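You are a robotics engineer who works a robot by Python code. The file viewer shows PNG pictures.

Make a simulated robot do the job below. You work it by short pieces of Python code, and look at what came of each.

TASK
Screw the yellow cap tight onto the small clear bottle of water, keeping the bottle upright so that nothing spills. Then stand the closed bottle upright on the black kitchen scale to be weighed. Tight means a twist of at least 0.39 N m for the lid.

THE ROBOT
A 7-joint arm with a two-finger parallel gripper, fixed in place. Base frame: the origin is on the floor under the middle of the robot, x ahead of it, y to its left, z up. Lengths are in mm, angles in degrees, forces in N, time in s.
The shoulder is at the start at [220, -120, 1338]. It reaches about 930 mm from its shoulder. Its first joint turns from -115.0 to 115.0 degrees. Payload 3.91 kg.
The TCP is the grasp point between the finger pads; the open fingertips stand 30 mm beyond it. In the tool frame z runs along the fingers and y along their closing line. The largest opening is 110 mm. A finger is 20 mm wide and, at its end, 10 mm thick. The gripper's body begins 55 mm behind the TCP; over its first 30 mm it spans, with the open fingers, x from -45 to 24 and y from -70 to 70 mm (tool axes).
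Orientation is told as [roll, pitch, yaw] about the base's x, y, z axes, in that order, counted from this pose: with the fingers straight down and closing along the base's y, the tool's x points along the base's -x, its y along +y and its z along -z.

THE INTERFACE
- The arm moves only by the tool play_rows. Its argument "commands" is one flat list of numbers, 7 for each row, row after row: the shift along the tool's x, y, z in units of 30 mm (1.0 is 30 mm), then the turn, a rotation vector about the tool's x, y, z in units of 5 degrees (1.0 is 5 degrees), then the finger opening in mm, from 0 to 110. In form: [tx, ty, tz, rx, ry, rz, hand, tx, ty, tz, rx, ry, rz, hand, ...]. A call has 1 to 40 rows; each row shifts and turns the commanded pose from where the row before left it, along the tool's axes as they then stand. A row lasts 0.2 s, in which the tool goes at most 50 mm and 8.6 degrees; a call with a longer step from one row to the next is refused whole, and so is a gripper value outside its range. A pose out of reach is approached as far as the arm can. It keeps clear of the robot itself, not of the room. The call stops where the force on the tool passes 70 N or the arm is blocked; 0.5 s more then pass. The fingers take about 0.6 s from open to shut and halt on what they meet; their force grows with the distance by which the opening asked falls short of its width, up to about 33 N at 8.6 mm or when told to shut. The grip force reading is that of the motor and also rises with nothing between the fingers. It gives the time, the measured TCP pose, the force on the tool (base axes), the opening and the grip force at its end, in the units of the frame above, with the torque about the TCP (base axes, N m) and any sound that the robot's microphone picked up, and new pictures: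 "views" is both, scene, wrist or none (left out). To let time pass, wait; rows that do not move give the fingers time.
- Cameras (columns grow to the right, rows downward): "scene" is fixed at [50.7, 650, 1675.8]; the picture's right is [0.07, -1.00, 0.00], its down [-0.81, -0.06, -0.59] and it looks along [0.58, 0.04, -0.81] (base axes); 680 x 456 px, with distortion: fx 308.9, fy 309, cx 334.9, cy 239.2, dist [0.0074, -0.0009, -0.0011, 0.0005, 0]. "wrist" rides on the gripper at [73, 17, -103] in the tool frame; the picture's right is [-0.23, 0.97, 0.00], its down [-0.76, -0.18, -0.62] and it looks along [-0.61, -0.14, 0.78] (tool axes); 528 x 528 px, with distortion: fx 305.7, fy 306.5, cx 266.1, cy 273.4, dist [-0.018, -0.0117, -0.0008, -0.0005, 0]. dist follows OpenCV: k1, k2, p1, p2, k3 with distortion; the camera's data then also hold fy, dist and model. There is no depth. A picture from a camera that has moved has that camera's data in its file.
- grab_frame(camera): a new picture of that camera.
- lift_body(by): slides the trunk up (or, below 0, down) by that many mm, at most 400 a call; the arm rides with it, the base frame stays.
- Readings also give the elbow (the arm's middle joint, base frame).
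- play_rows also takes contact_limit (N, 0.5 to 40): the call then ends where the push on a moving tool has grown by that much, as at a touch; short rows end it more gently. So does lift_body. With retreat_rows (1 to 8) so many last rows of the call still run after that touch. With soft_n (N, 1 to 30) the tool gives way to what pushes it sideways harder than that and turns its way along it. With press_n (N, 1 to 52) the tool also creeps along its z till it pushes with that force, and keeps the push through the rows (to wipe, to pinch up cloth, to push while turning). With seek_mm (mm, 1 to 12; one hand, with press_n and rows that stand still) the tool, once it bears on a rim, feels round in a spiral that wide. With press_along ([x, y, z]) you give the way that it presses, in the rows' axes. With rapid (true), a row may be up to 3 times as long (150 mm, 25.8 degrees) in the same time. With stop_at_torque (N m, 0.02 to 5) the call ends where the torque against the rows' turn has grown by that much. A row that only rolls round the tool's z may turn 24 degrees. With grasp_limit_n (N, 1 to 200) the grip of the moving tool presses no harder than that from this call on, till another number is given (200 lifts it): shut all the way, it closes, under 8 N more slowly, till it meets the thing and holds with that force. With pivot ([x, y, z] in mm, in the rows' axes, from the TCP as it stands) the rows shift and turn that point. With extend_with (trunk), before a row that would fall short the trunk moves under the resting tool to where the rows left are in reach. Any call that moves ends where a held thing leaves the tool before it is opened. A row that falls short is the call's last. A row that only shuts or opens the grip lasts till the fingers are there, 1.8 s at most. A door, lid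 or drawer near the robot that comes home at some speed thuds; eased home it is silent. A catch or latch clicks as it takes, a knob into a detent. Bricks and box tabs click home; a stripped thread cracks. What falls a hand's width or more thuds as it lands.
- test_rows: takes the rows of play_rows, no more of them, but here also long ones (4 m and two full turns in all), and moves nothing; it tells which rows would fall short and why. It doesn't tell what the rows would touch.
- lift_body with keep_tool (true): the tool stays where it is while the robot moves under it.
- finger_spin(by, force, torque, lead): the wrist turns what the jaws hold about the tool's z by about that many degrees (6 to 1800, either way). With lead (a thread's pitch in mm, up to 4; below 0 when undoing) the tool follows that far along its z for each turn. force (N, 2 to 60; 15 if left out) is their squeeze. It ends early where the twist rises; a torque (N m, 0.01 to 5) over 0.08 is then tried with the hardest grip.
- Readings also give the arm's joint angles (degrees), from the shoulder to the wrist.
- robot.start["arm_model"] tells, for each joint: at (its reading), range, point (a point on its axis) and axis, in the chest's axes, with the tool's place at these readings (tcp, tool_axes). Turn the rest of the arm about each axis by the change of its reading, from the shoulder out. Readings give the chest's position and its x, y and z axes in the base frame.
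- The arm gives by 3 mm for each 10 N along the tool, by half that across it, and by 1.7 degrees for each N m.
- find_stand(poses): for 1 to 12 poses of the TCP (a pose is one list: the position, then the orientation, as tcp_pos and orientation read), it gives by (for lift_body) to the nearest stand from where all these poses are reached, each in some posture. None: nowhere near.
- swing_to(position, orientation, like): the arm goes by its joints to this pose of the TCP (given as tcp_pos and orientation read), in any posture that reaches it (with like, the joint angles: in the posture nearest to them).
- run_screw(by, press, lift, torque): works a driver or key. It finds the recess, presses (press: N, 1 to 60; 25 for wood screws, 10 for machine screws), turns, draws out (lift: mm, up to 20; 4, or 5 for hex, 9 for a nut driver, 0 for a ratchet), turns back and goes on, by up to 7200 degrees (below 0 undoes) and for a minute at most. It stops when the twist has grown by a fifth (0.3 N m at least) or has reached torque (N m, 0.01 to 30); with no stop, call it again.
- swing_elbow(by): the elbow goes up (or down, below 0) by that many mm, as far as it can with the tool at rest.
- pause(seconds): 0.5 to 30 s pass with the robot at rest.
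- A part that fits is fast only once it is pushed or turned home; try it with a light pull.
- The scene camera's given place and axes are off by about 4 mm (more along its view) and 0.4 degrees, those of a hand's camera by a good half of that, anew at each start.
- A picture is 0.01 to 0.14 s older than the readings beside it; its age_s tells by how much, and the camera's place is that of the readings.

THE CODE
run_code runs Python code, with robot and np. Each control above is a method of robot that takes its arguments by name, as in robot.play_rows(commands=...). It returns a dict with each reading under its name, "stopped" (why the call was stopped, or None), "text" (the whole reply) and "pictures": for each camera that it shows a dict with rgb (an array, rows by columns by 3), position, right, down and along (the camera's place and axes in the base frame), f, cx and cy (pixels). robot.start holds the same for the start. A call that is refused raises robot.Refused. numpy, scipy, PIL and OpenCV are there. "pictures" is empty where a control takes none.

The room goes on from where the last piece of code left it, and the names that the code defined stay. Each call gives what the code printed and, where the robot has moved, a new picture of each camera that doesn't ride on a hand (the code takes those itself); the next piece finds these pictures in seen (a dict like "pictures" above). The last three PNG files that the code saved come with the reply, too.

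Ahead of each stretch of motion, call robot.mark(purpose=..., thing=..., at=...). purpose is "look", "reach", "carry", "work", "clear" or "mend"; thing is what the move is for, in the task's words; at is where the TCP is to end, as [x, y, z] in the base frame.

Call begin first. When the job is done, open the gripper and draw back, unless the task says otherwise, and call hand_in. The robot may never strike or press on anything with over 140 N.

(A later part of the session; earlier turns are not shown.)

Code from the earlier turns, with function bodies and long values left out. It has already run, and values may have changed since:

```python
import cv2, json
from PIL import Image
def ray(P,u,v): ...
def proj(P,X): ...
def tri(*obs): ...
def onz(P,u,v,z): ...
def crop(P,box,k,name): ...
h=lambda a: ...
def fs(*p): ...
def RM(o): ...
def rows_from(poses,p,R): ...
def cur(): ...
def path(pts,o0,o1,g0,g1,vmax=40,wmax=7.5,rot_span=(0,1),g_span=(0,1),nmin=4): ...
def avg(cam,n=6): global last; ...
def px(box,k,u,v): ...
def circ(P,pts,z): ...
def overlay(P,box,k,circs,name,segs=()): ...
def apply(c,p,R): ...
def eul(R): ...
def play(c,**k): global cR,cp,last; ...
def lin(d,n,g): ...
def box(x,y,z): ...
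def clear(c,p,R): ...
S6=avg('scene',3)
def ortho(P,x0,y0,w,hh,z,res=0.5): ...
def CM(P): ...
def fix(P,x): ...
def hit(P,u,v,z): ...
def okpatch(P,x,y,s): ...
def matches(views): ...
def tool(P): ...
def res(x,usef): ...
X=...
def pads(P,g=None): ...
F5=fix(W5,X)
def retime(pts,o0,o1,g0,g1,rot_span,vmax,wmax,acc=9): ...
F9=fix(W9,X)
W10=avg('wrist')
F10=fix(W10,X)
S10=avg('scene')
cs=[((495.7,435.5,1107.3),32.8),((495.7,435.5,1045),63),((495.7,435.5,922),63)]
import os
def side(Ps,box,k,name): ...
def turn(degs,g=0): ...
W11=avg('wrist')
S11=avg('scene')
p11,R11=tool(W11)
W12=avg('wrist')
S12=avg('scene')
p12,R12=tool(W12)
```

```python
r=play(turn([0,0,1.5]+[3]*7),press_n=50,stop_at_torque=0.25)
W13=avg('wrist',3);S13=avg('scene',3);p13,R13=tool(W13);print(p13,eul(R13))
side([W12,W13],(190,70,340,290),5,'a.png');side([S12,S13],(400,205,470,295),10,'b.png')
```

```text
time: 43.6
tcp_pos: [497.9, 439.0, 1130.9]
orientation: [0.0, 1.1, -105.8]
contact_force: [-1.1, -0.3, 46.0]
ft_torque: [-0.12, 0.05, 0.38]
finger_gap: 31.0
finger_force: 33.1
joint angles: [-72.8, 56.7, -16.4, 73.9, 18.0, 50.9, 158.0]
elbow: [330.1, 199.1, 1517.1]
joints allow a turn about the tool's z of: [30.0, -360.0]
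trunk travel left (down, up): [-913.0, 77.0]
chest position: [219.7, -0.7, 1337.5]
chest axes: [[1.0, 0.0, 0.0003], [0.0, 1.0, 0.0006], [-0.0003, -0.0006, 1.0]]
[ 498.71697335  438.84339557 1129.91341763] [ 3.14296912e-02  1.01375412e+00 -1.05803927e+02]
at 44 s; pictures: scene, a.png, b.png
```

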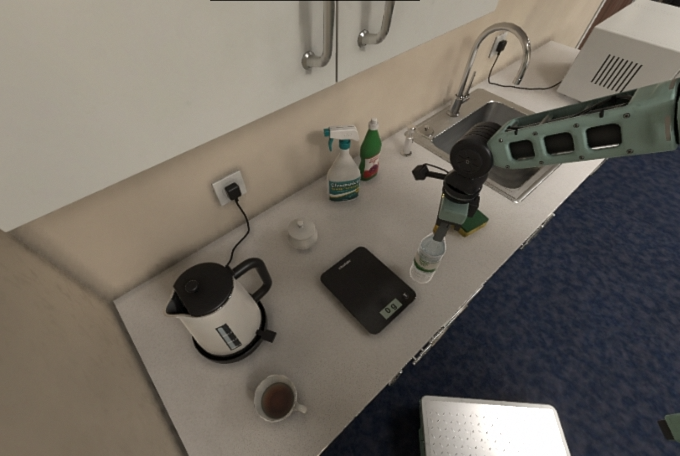

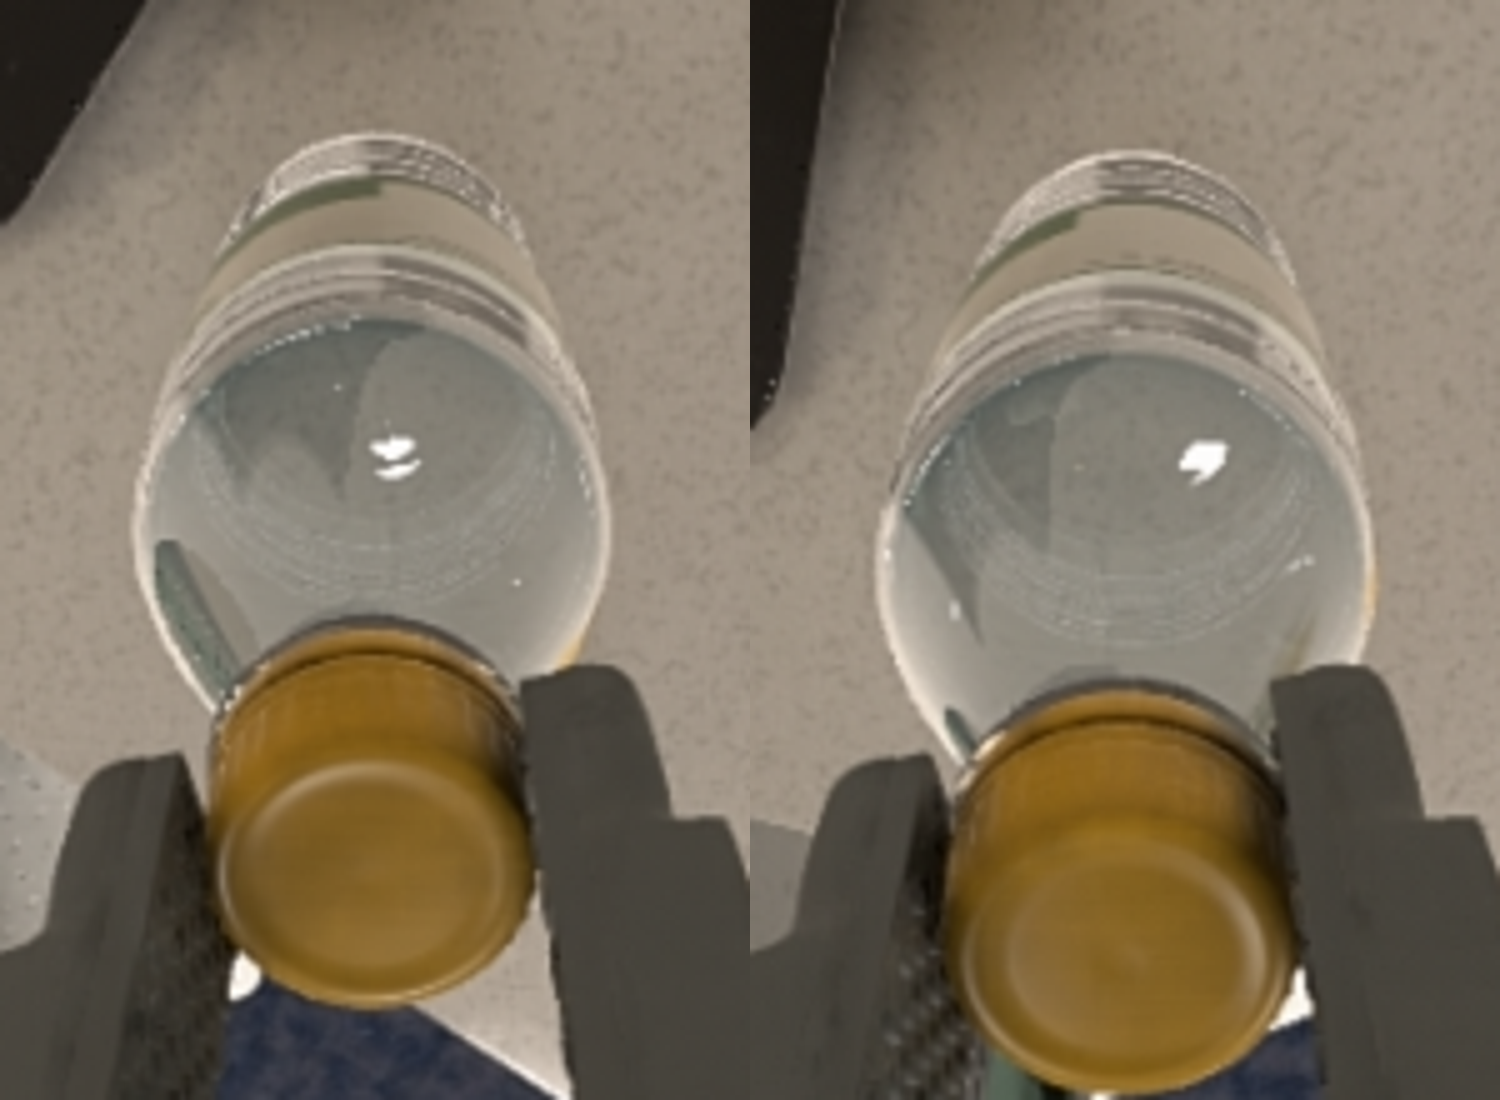

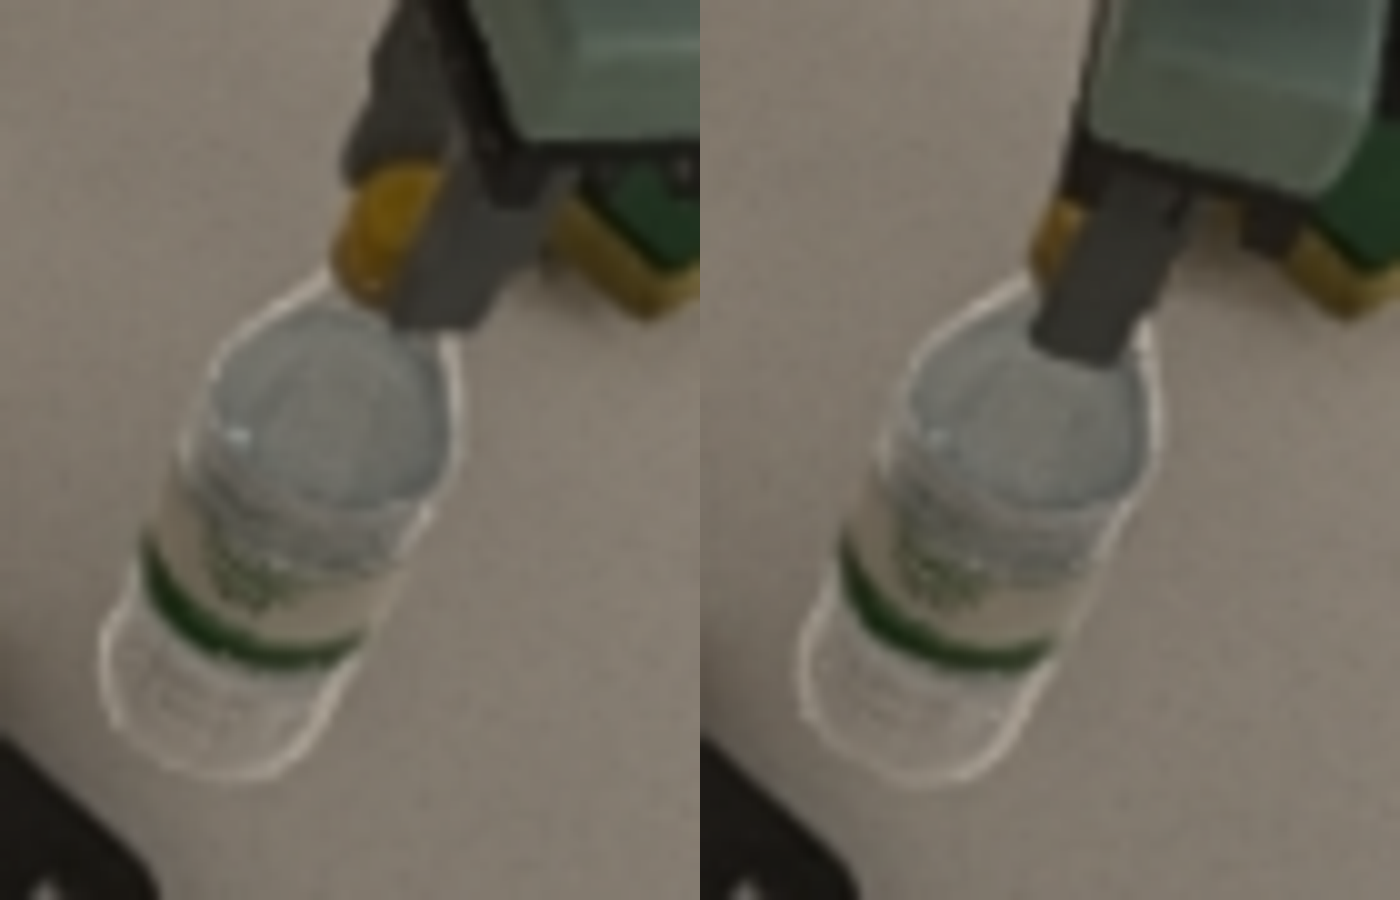

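```python
for i in range(3):
    last=robot.pause(seconds=0.5);print({k:last[k] for k in ('time','tcp_pos','orientation','contact_force','ft_torque','finger_gap')})
print(last['text'])
```

```text
{'time': 44.1, 'tcp_pos': [497.9, 439.0, 1130.8], 'orientation': [0.0, 1.0, -105.9], 'contact_force': [-1.3, -1.0, 45.9], 'ft_torque': [-0.13, 0.02, 0.3], 'finger_gap': 31.0}
{'time': 44.7, 'tcp_pos': [497.9, 439.0, 1130.8], 'orientation': [0.0, 1.0, -106.0], 'contact_force': [-0.4, -0.1, 46.1], 'ft_torque': [-0.11, -0.01, 0.3], 'finger_gap': 31.0}
{'time': 45.2, 'tcp_pos': [497.9, 439.0, 1130.8], 'orientation': [0.0, 0.9, -106.1], 'contact_force': [-1.0, -0.8, 46.7], 'ft_torque': [-0.16, 0.02, 0.25], 'finger_gap': 31.0}
time: 45.2
tcp_pos: [497.9, 439.0, 1130.8]
orientation: [0.0, 0.9, -106.1]
contact_force: [-1.0, -0.8, 46.7]
mean force: [-0.43, -0.55, 45.55]
ft_torque: [-0.16, 0.02, 0.25]
finger_gap: 31.0
finger_force: 33.0
joint angles: [-72.8, 56.7, -16.5, 73.9, 18.0, 51.0, 158.3]
elbow: [327.2, 197.6, 1517.6]
trunk travel left (down, up): [-913.0, 77.0]
chest position: [219.7, -0.7, 1337.4]
chest axes: [[1.0, 0.0, 0.0003], [0.0, 1.0, 0.0006], [-0.0003, -0.0006, 1.0]]
at 45 s; pictures: scene
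```

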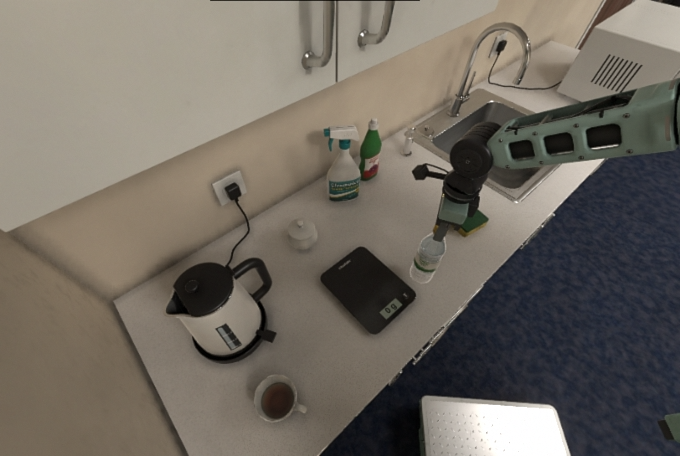

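```python
r=play(turn([3,4,4,3]),stop_at_torque=0.2)
W14=avg('wrist',3);S14=avg('scene',3);p14,R14=tool(W14);print(p14,eul(R14))
side([W13,W14],(190,70,340,300),5,'a.png');side([S13,S14],(400,205,470,295),10,'b.png')
```

```text
time: 46.7
tcp_pos: [497.7, 439.9, 1132.0]
orientation: [0.0, 1.2, -119.7]
contact_force: [0.5, 0.6, 46.5]
ft_torque: [-0.19, -0.04, 0.38]
finger_gap: 31.0
finger_force: 32.8
joint angles: [-77.4, 58.2, -24.9, 74.0, 26.7, 52.4, 166.7]
elbow: [310.9, 210.2, 1510.8]
joints allow a turn about the tool's z of: [20.0, -360.0]
trunk travel left (down, up): [-913.0, 77.0]
chest position: [219.7, -0.7, 1337.8]
chest axes: [[1.0, 0.0, 0.0003], [0.0, 1.0, 0.0006], [-0.0003, -0.0006, 1.0]]
[ 498.60162013  440.25955548 1130.66904365] [-3.57775802e-02  1.13998177e+00 -1.19727160e+02]
at 47 s; pictures: scene, a.png, b.png
```

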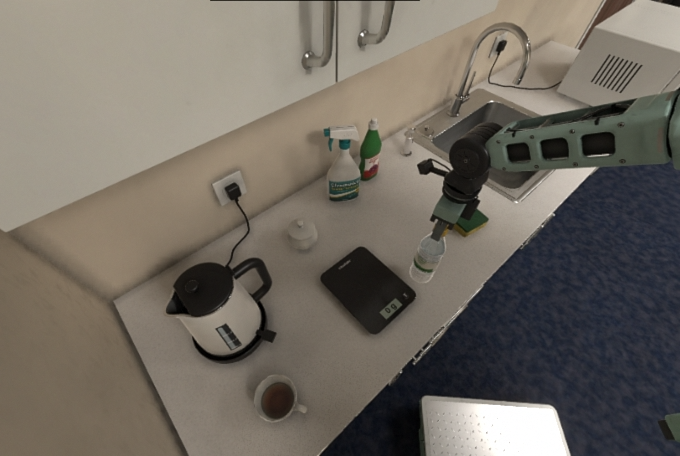

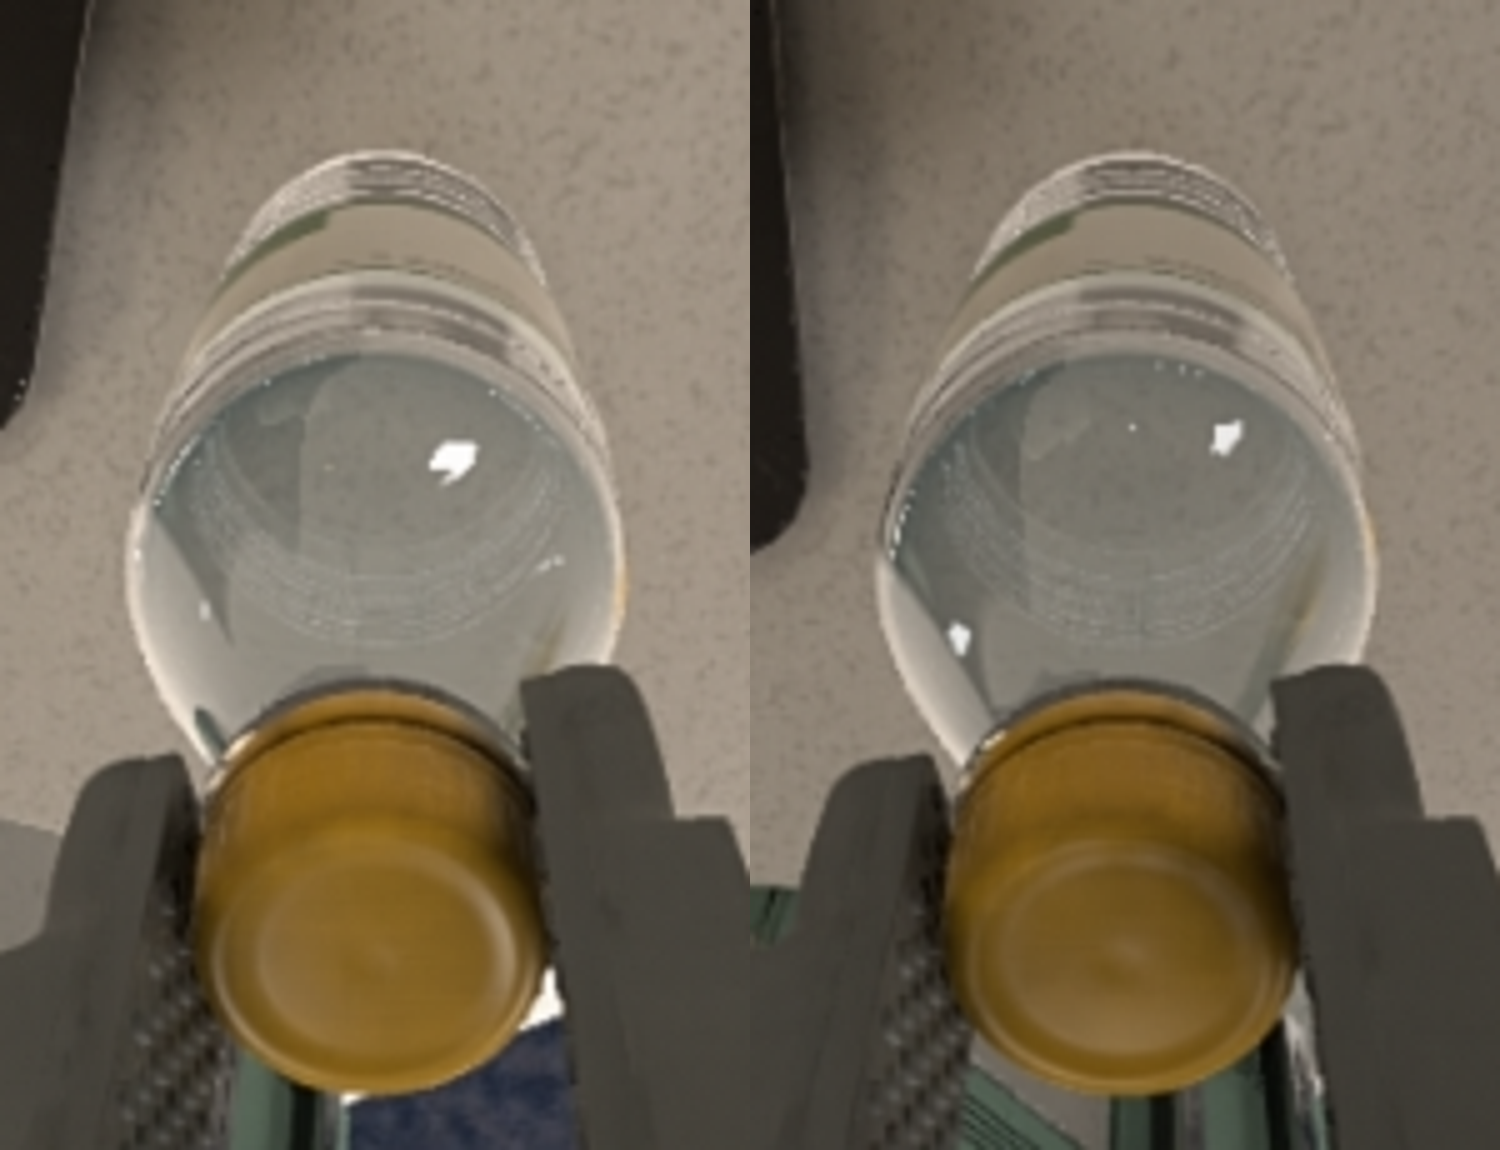

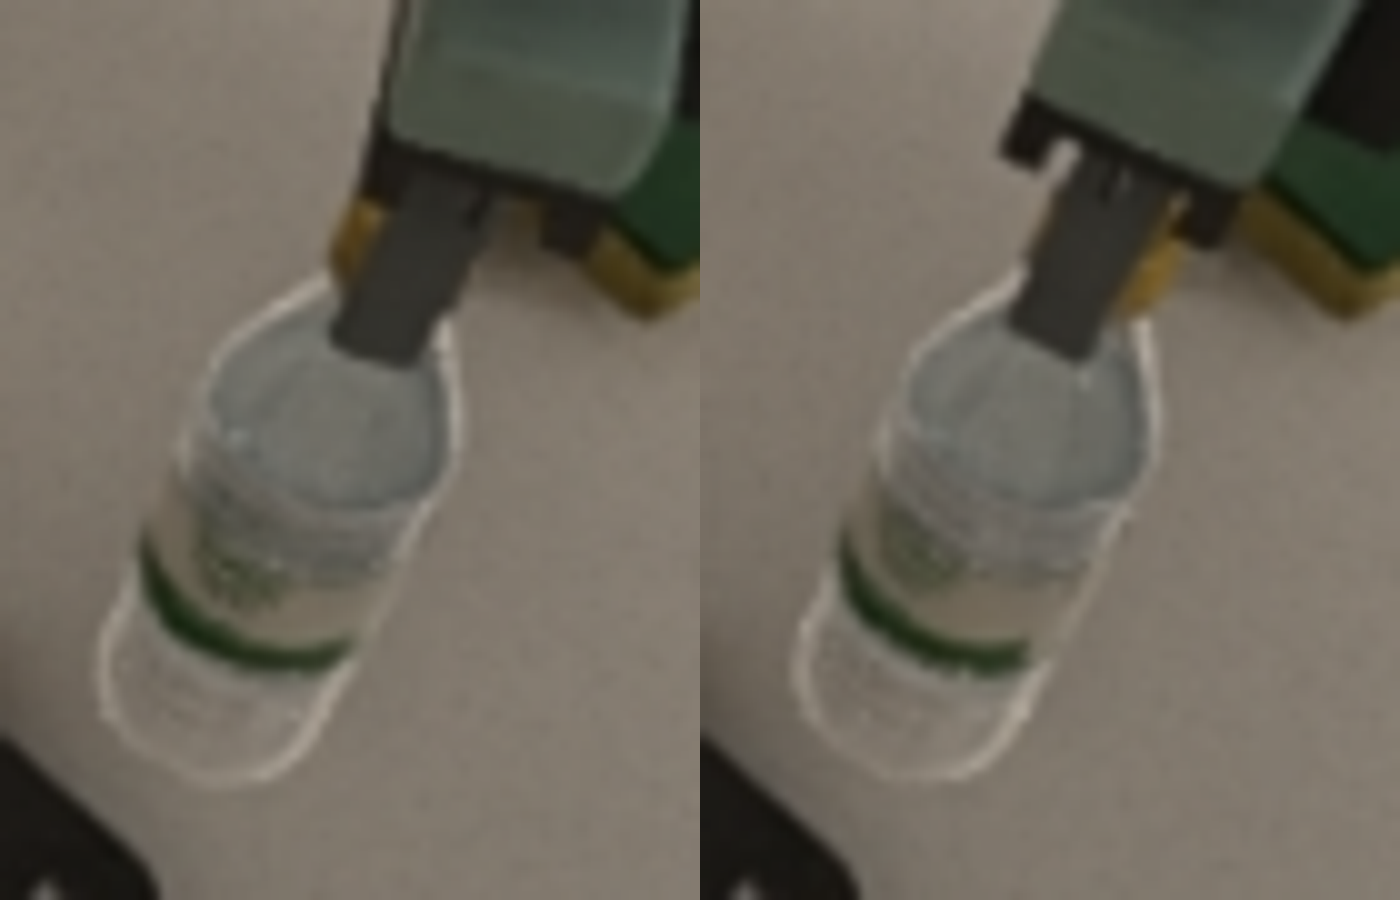

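```python
r=play([0,0,2.2/30,0,0,0,0, 0,0,2.0/30,0,0,0,0]+turn([2,3,3,3,3]),stop_at_torque=0.25)
W15=avg('wrist',3);S15=avg('scene',3);p15,R15=tool(W15);print(p15,eul(R15))
side([W14,W15],(190,70,340,300),5,'a.png');side([S14,S15],(400,205,470,295),10,'b.png')
```

```text
time: 48.4
tcp_pos: [498.5, 438.5, 1127.3]
orientation: [-0.3, 1.1, -133.3]
contact_force: [0.5, -0.2, 51.5]
ft_torque: [-0.17, 0.03, 0.42]
finger_gap: 30.7
finger_force: 33.2
joint angles: [-84.7, 62.6, -39.5, 73.8, 42.1, 57.1, 171.8]
elbow: [273.4, 227.8, 1487.0]
joints allow a turn about the tool's z of: [0.0, -360.0]
trunk travel left (down, up): [-913.0, 77.0]
chest position: [219.5, -0.8, 1337.9]
chest axes: [[1.0, 0.0, 0.0005], [0.0, 1.0, 0.0007], [-0.0005, -0.0007, 1.0]]
[ 499.07393679  438.05162231 1128.46590651] [  -0.18378498    1.10542254 -133.3336489 ]
at 48 s; pictures: scene, a.png, b.png
```

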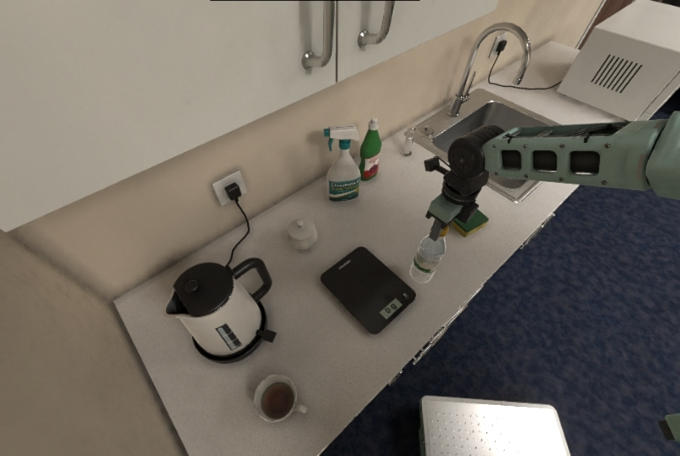

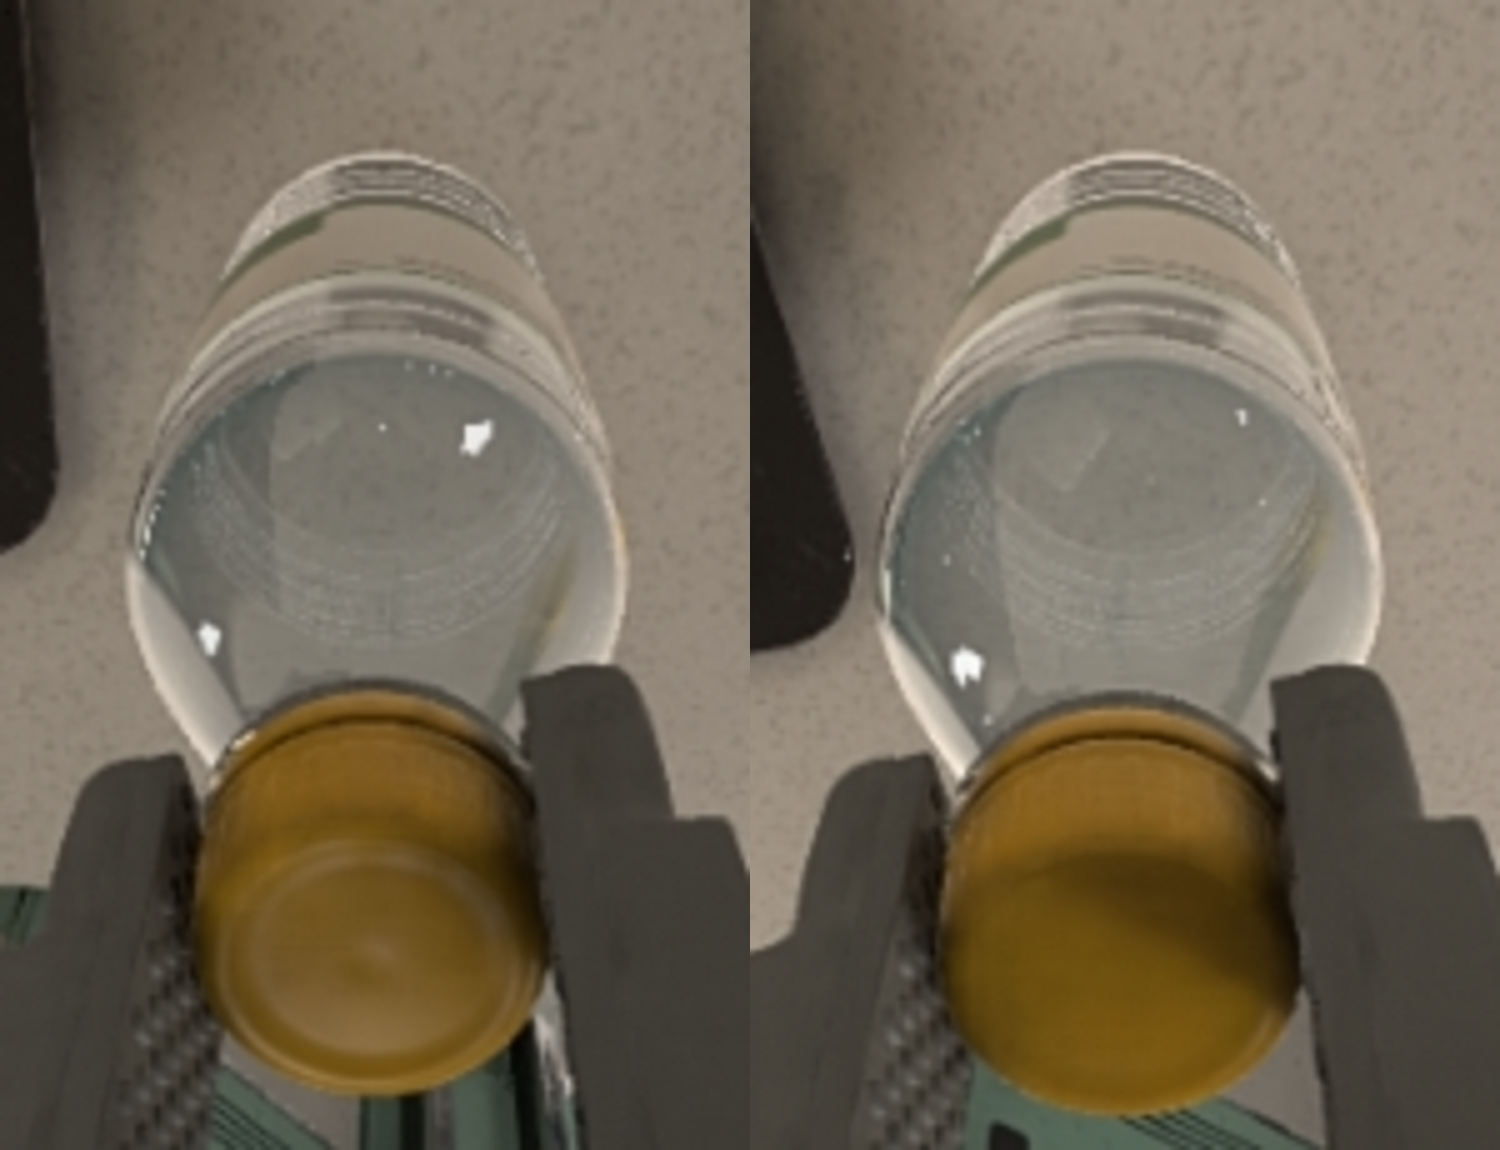

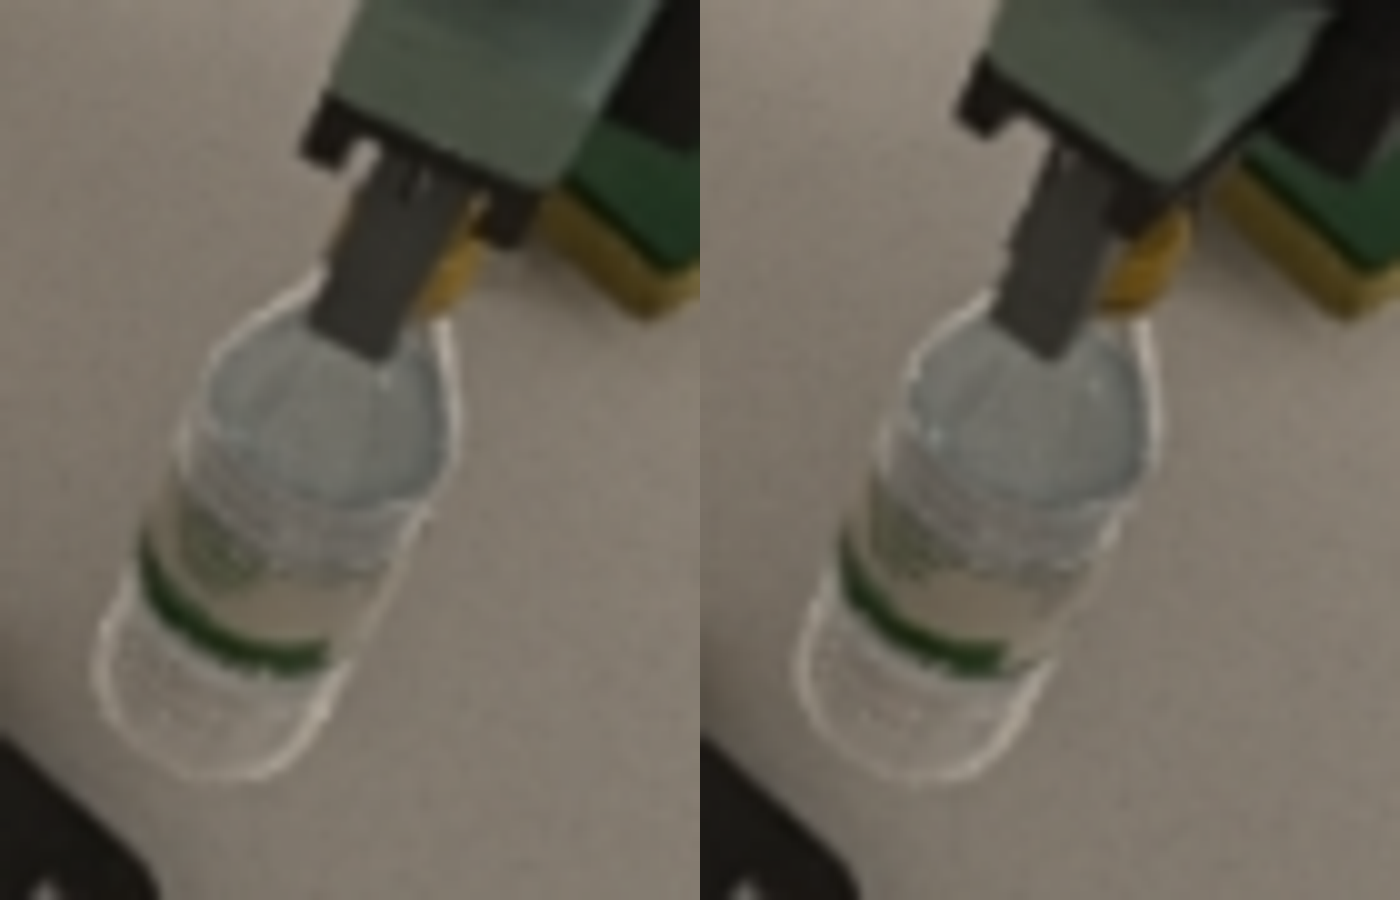

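```python
robot.mark(purpose='clear',thing='yellow cap',at=[497,437,1129])
r=play([0,0,-5.5/30,0,0,-0.06,0, 0,0,-5.5/30,0,0,-0.06,0, 0,0,-3.8/30,0,0,0,0, 0,0,0,0,0,0,58])
W16=avg('wrist');S16=avg('scene',3);p16,R16=tool(W16);print(p16,eul(R16))
crop(W16,(0,0,528,528),2,'a.png');crop(W16,(200,190,330,310),8,'b.png')
```

```text
time: 49.7
tcp_pos: [496.7, 435.7, 1117.9]
orientation: [-0.1, 0.3, -133.8]
contact_force: [0.7, -0.4, 0.8]
ft_torque: [0.03, 0.02, 0.03]
finger_gap: 57.3
finger_force: 0.1
joint angles: [-84.8, 63.0, -39.1, 74.5, 42.2, 56.8, 172.1]
elbow: [275.1, 231.9, 1485.0]
joints allow a turn about the tool's z of: [10.0, -360.0]
trunk travel left (down, up): [-913.0, 77.0]
chest position: [221.4, 0.5, 1336.3]
chest axes: [[1.0, 0.0, -0.0007], [0.0, 1.0, -0.0004], [0.0007, 0.0004, 1.0]]
[ 497.27926618  435.37176724 1117.57121051] [-2.03995929e-02  1.84398481e-01 -1.33834460e+02]
at 50 s; pictures: scene, a.png, b.png
```

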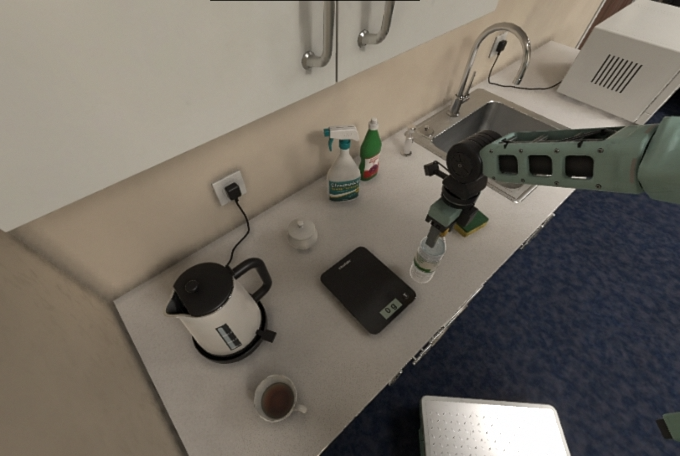

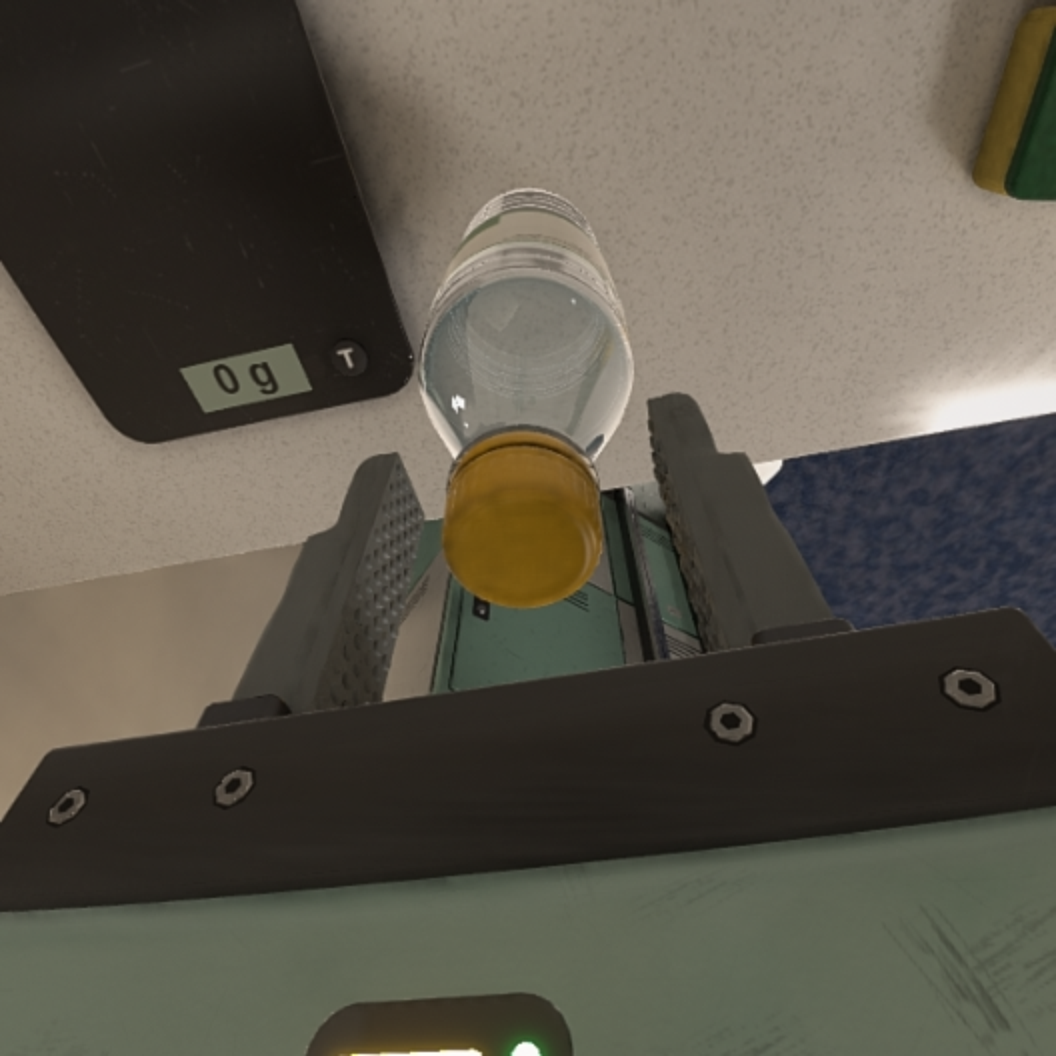

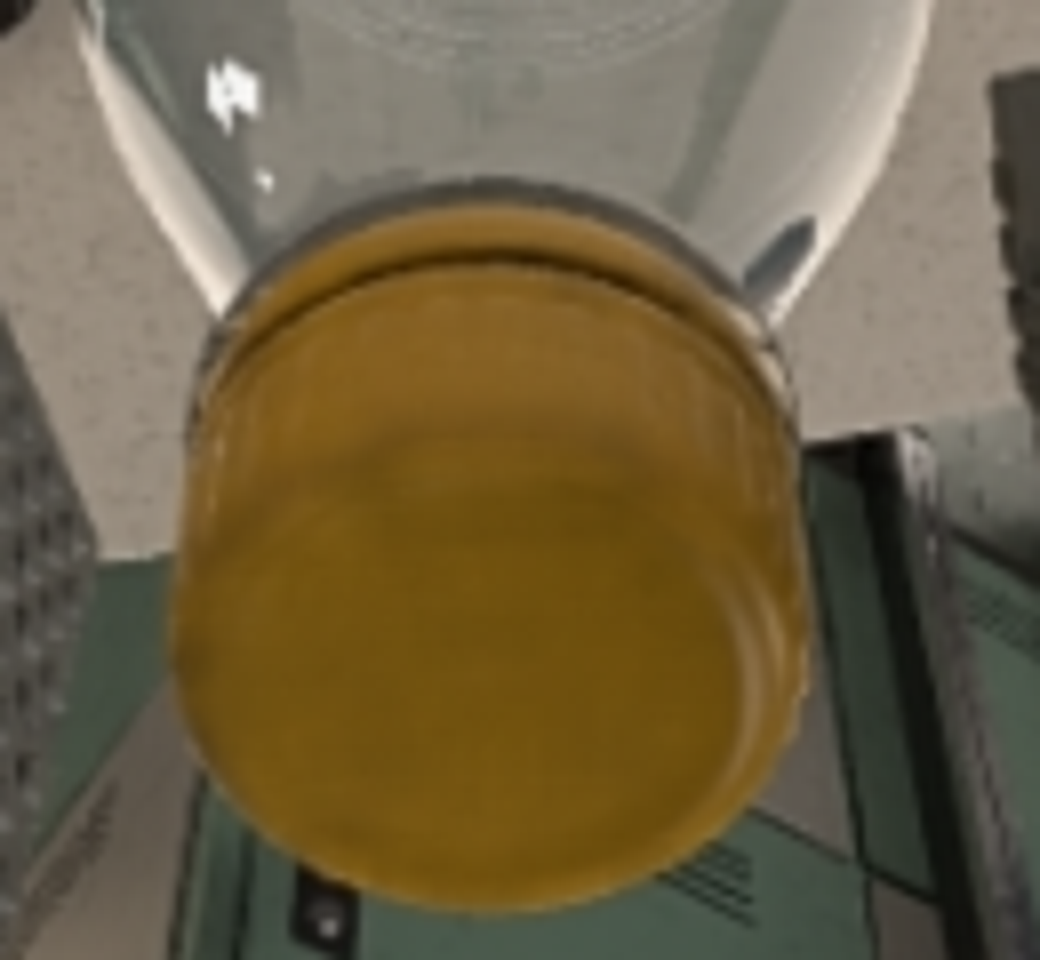

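```python
from scipy.optimize import minimize
from scipy.ndimage import map_coordinates,gaussian_filter
def samp(P,Xw,ch=None):
    q=proj(P,Xw.reshape(-1,3));im=P['rgb'].astype(float);im=im.mean(2) if ch is None else ch(im)
    return map_coordinates(im,[q[:,1],q[:,0]],order=1).reshape(Xw.shape[:-1])
def cyl(P0,c_,r_,ang,dz):
    p,R=tool(P0);a0=np.arctan2(*(P0['position']-p)[[1,0]]);A,Z=np.meshgrid(a0+np.radians(ang),dz)
    return np.stack([c_[0]+r_*np.cos(A),c_[1]+r_*np.sin(A),c_[2]+Z],-1)
strips=[];labs=[];cen=[]
yel=lambda im:im[...,0]-im[...,2]
for P0 in (W12,W13,W14,W15,W16):
    F=fix(P0,X);p,R=tool(P0);an=np.linspace(-60,60,40);far=np.linspace(95,265,60)
    def cost(c_):
        d=samp(F,cyl(P0,c_,15.1,an,[0.])).mean()
        e=samp(F,cyl(P0,c_,14.2,far,[c_[3]]),yel).mean()-samp(F,cyl(P0,c_,15.4,far,[c_[3]]),yel).mean()
        return d-0.4*e
    best=min((minimize(cost,np.r_[p[:2],z,13.5],method='Nelder-Mead',options=dict(initial_simplex=np.r_[p[:2],z,13.5]+np.vstack([np.zeros(4),np.eye(4)*.8]))) for z in (1113,1115,1117)),key=lambda s:s.fun)
    c_=best.x;cen.append(c_);print(c_.round(2),(R.T@(c_[:3]-p)).round(2),round(best.fun,1))
    s_=samp(F,cyl(P0,c_,15.1,np.arange(-75,75,.125),np.arange(14,-7,-.14)))
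    s_=gaussian_filter(s_,(12,1));s_=s_-gaussian_filter(s_,(0,60));strips.append(np.clip(128+s_*30,0,255))
Image.fromarray(np.vstack(strips).astype(np.uint8)).save('a.png')
```

```text
[ 499.12  439.84 1118.1    12.13] [ 1.35  0.88 25.11] 41.0
[ 500.16  440.21 1117.42   11.89] [ 1.48  1.01 12.52] 22.3
[ 499.82  440.65 1116.56   12.65] [ 0.66  0.87 14.12] 22.0
[ 500.46  438.25 1117.52   12.38] [ 0.89  0.91 10.96] 22.4
[ 500.63  438.14 1116.53   12.37] [4.32 0.5  1.06] 23.2
at 50 s; pictures: a.png
```

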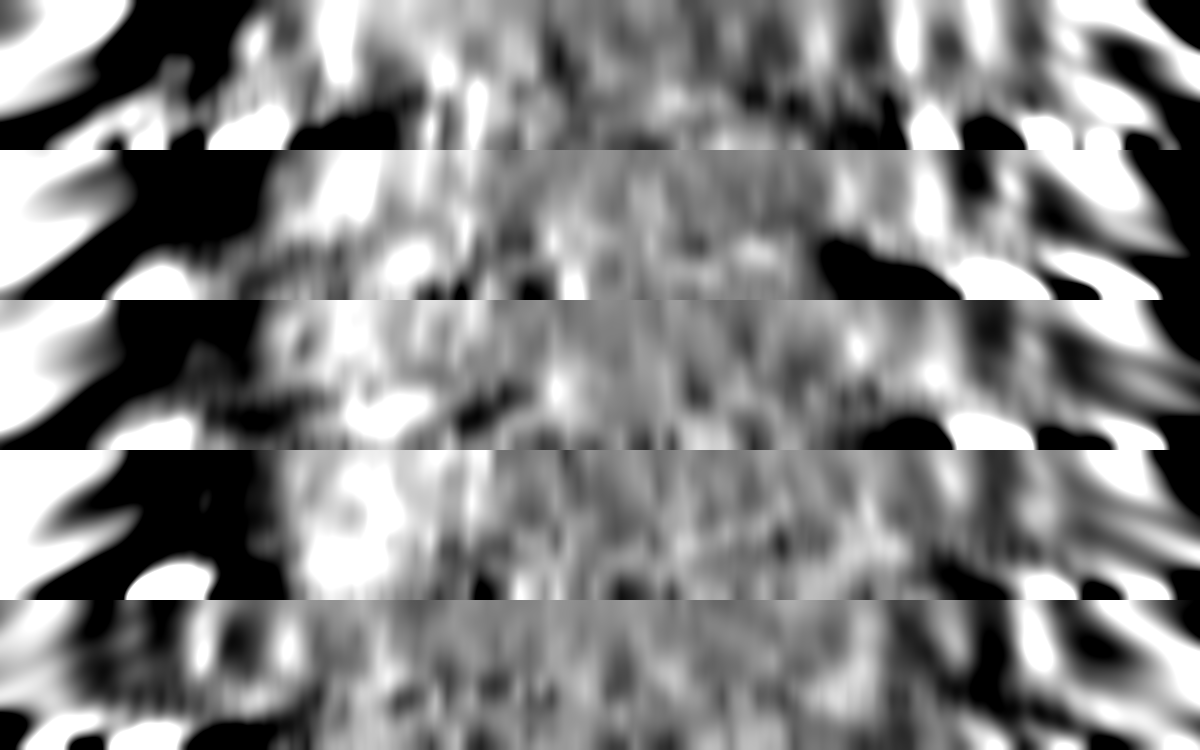

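```python
labs=[]
for P0,c_ in zip((W12,W13,W14,W15,W16),cen):
    F=fix(P0,X);an=np.linspace(5,60,30)
    # bottle axis at label height from the label's lower green line
    grn=lambda im:im[...,1]-im[...,0]
    an=np.r_[np.linspace(-62,5,40)]
    sil=np.r_[np.linspace(-75,75,50)]
    def cost(q):
        return -(samp(F,cyl(P0,np.r_[q[:2],922],30.2,sil,[0.])).mean()-samp(F,cyl(P0,np.r_[q[:2],922],32.5,sil,[0.])).mean())
    b=min((minimize(cost,c_[:2]+d,method='Nelder-Mead',options=dict(initial_simplex=c_[:2]+d+np.array([[0,0],[1,0],[0,1.]]))) for d in np.array([[0,0],[3,0],[-3,0],[0,3],[0,-3]])),key=lambda s:s.fun).x
    m=b+(c_[:2]-b)*0.33
    s_=samp(F,cyl(P0,np.r_[m,985],31.3,np.arange(-30,45,.0625),np.arange(25,-20,-.3)))
    labs.append(np.clip((s_-60)*2.5,0,255));print(b.round(1),c_[:2].round(1))
Image.fromarray(np.vstack(labs).astype(np.uint8)).save('a.png')
F16=fix(W16,X)
print('T',tri((F5,h(741),h(50)),(F9,h(348),h(246)),(F16,h(346),h(357))))
print('disp',tri((F5,h(787),h(88)),(F9,h(300),h(208)),(F16,h(293),h(344))),tri((F5,h(920),h(107)),(F9,h(175),h(183)),(F16,h(180),h(369))))
def orthoc(P,x0,y0,w,z):
    Xg,Yg=np.meshgrid(x0+np.arange(0,w,.5),y0+np.arange(0,w,.5))
    q=proj(P,np.c_[Xg.ravel(),Yg.ravel(),np.full(Xg.size,z)]).reshape(*Xg.shape,2).astype(np.float32)
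    return cv2.remap(P['rgb'],q[...,0],q[...,1],cv2.INTER_LINEAR)
im=orthoc(F5,270,400,360,930);cv2.circle(im,(int((446-270)*2),int((596-400)*2)),63,(255,0,0),1);Image.fromarray(im).save('b.png')
```

```text
[498.9 438.4] [499.1 439.8]
[499.3 438.2] [500.2 440.2]
[498.6 439.8] [499.8 440.7]
[499.1 437.6] [500.5 438.3]
[499.8 437.5] [500.6 438.1]
T (array([419.2, 490.4, 933.3]), [0.3, 0.8, 0.5])
disp (array([410. , 515.5, 930.8]), [0.7, 1.0, 1.5]) (array([367.3, 558.1, 930.8]), [0.8, 0.6, 1.5])
at 50 s; pictures: a.png, b.png
```

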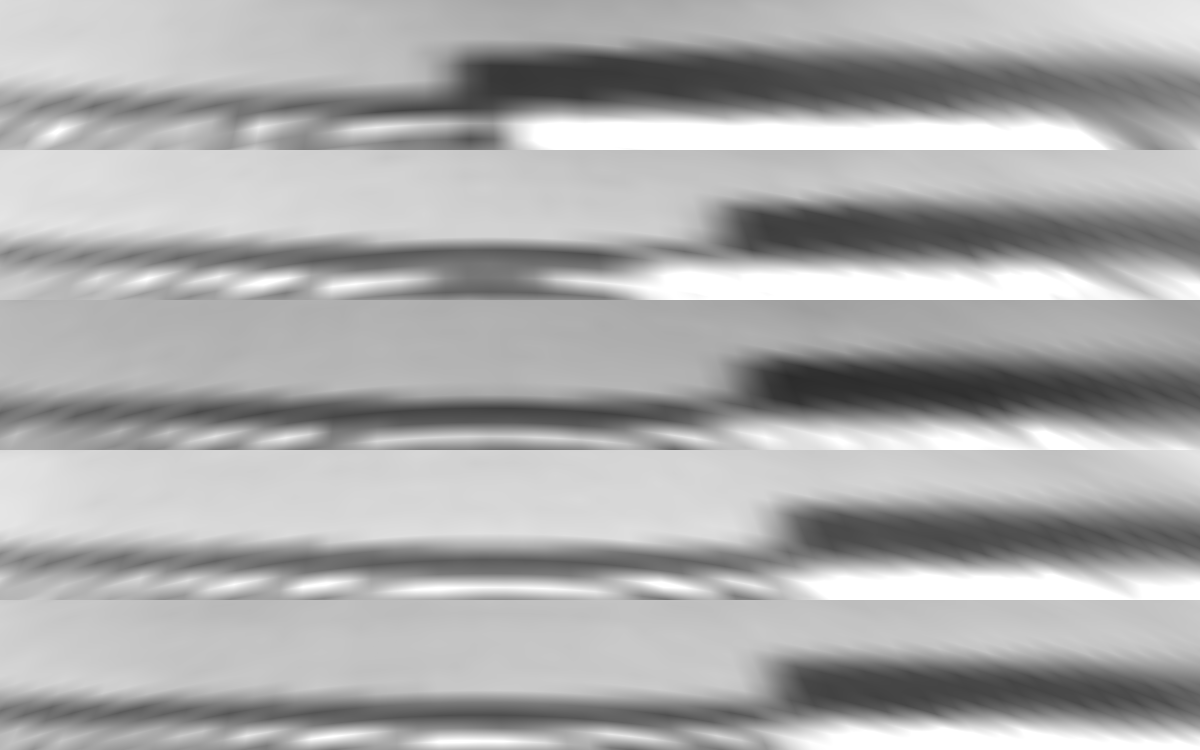

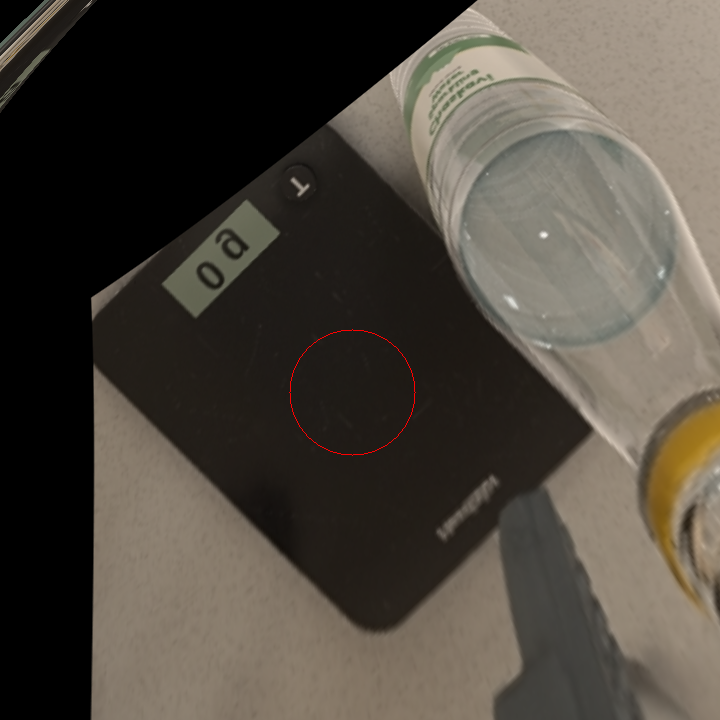

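```python
cp=np.array([496.9,435.6,1117.7]);cR=RM([0,0,-133.9])
capc=np.array([499.5,438.3,1122.5]);oS=[0,25,-95];zs=RM(oS)[:,2];g2=capc-15*zs
c1=path([cp,cp+[1,0,14],g2],eul(cR),oS,58,48,vmax=15,wmax=8.3)
B=capc[:2]
dst=np.array([447,597,capc[2]+20])-15*zs
c2=path([g2,g2+[0,0,50],dst+[0,0,36],dst+[0,0,9]],oS,oS,0,0,vmax=26)
print(len(c1)//7,len(c2)//7,clear(c1,cp,cR),g2,dst)
cc=c1+c2+rows_from([(dst,RM(oS),0),(dst-90*zs,RM(oS),60)],dst+[0,0,9],RM(oS))
print(robot.test_rows(commands=cc)['text'])
q,Q=g2,RM(oS)
for r_ in np.array(c2).reshape(-1,7):
    q,Q=apply(r_,q,Q);print((q-g2).round(0),end=' ')
```

```text
8 11 [7, 7, 7, 7, 7, 7, 7, 7] [ 498.94749587  431.98484893 1136.09461681] [ 446.44749587  590.68484893 1156.09461681]
every row is in reach
[-0.  0.  3.] [-1.  3. 16.] [-5. 14. 34.] [-12.  36.  46.] [-20.  59.  51.] [-28.  83.  53.] [-36. 108.  53.] [-44. 132.  50.] [-50. 151.  43.] [-52. 158.  32.] [-52. 159.  29.]
at 50 s; pictures: scene
```

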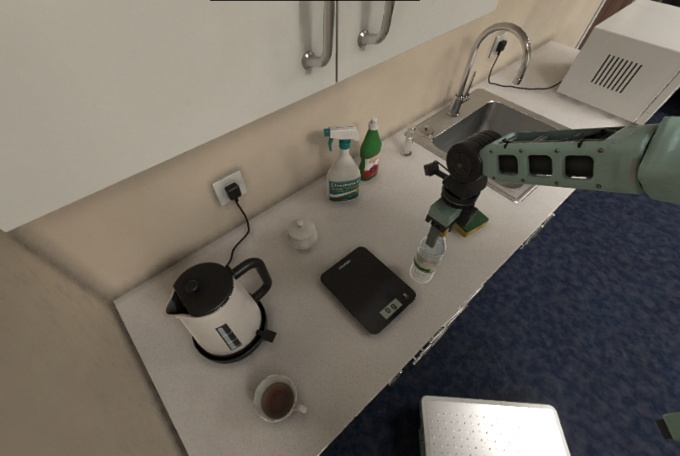

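```python
robot.mark(purpose='reach',thing='closed bottle',at=g2.tolist())
r=play(c1)
W17=avg('wrist',4);p17,R17=tool(W17);print(p17,eul(R17))
cz=p17+15*R17[:,2]
overlay(fix(W17,X),(170,150,370,330),5,[((*cz[:2],cz[2]-6.5),30.2),((*cz[:2],cz[2]+6.5),30)],'a.png',pads(W17))
```

```text
time: 52.1
tcp_pos: [497.6, 431.9, 1137.3]
orientation: [0.1, 25.0, -94.9]
contact_force: [0.3, 0.0, -0.2]
ft_torque: [0.0, 0.0, 0.02]
finger_gap: 48.4
finger_force: 0.1
joint angles: [-59.1, 46.7, 1.2, 96.2, 33.8, 16.9, 124.0]
elbow: [375.4, 142.2, 1570.7]
joints allow a turn about the tool's z of: [70.0, -360.0]
trunk travel left (down, up): [-913.0, 77.0]
chest position: [220.1, -0.1, 1336.2]
chest axes: [[1.0, 0.0001, -0.0008], [-0.0001, 1.0, -0.0002], [0.0008, 0.0002, 1.0]]
[ 498.15061013  433.43399504 1136.26000871] [  0.11237157  25.02023287 -94.86025583]
at 52 s; pictures: scene, a.png
```

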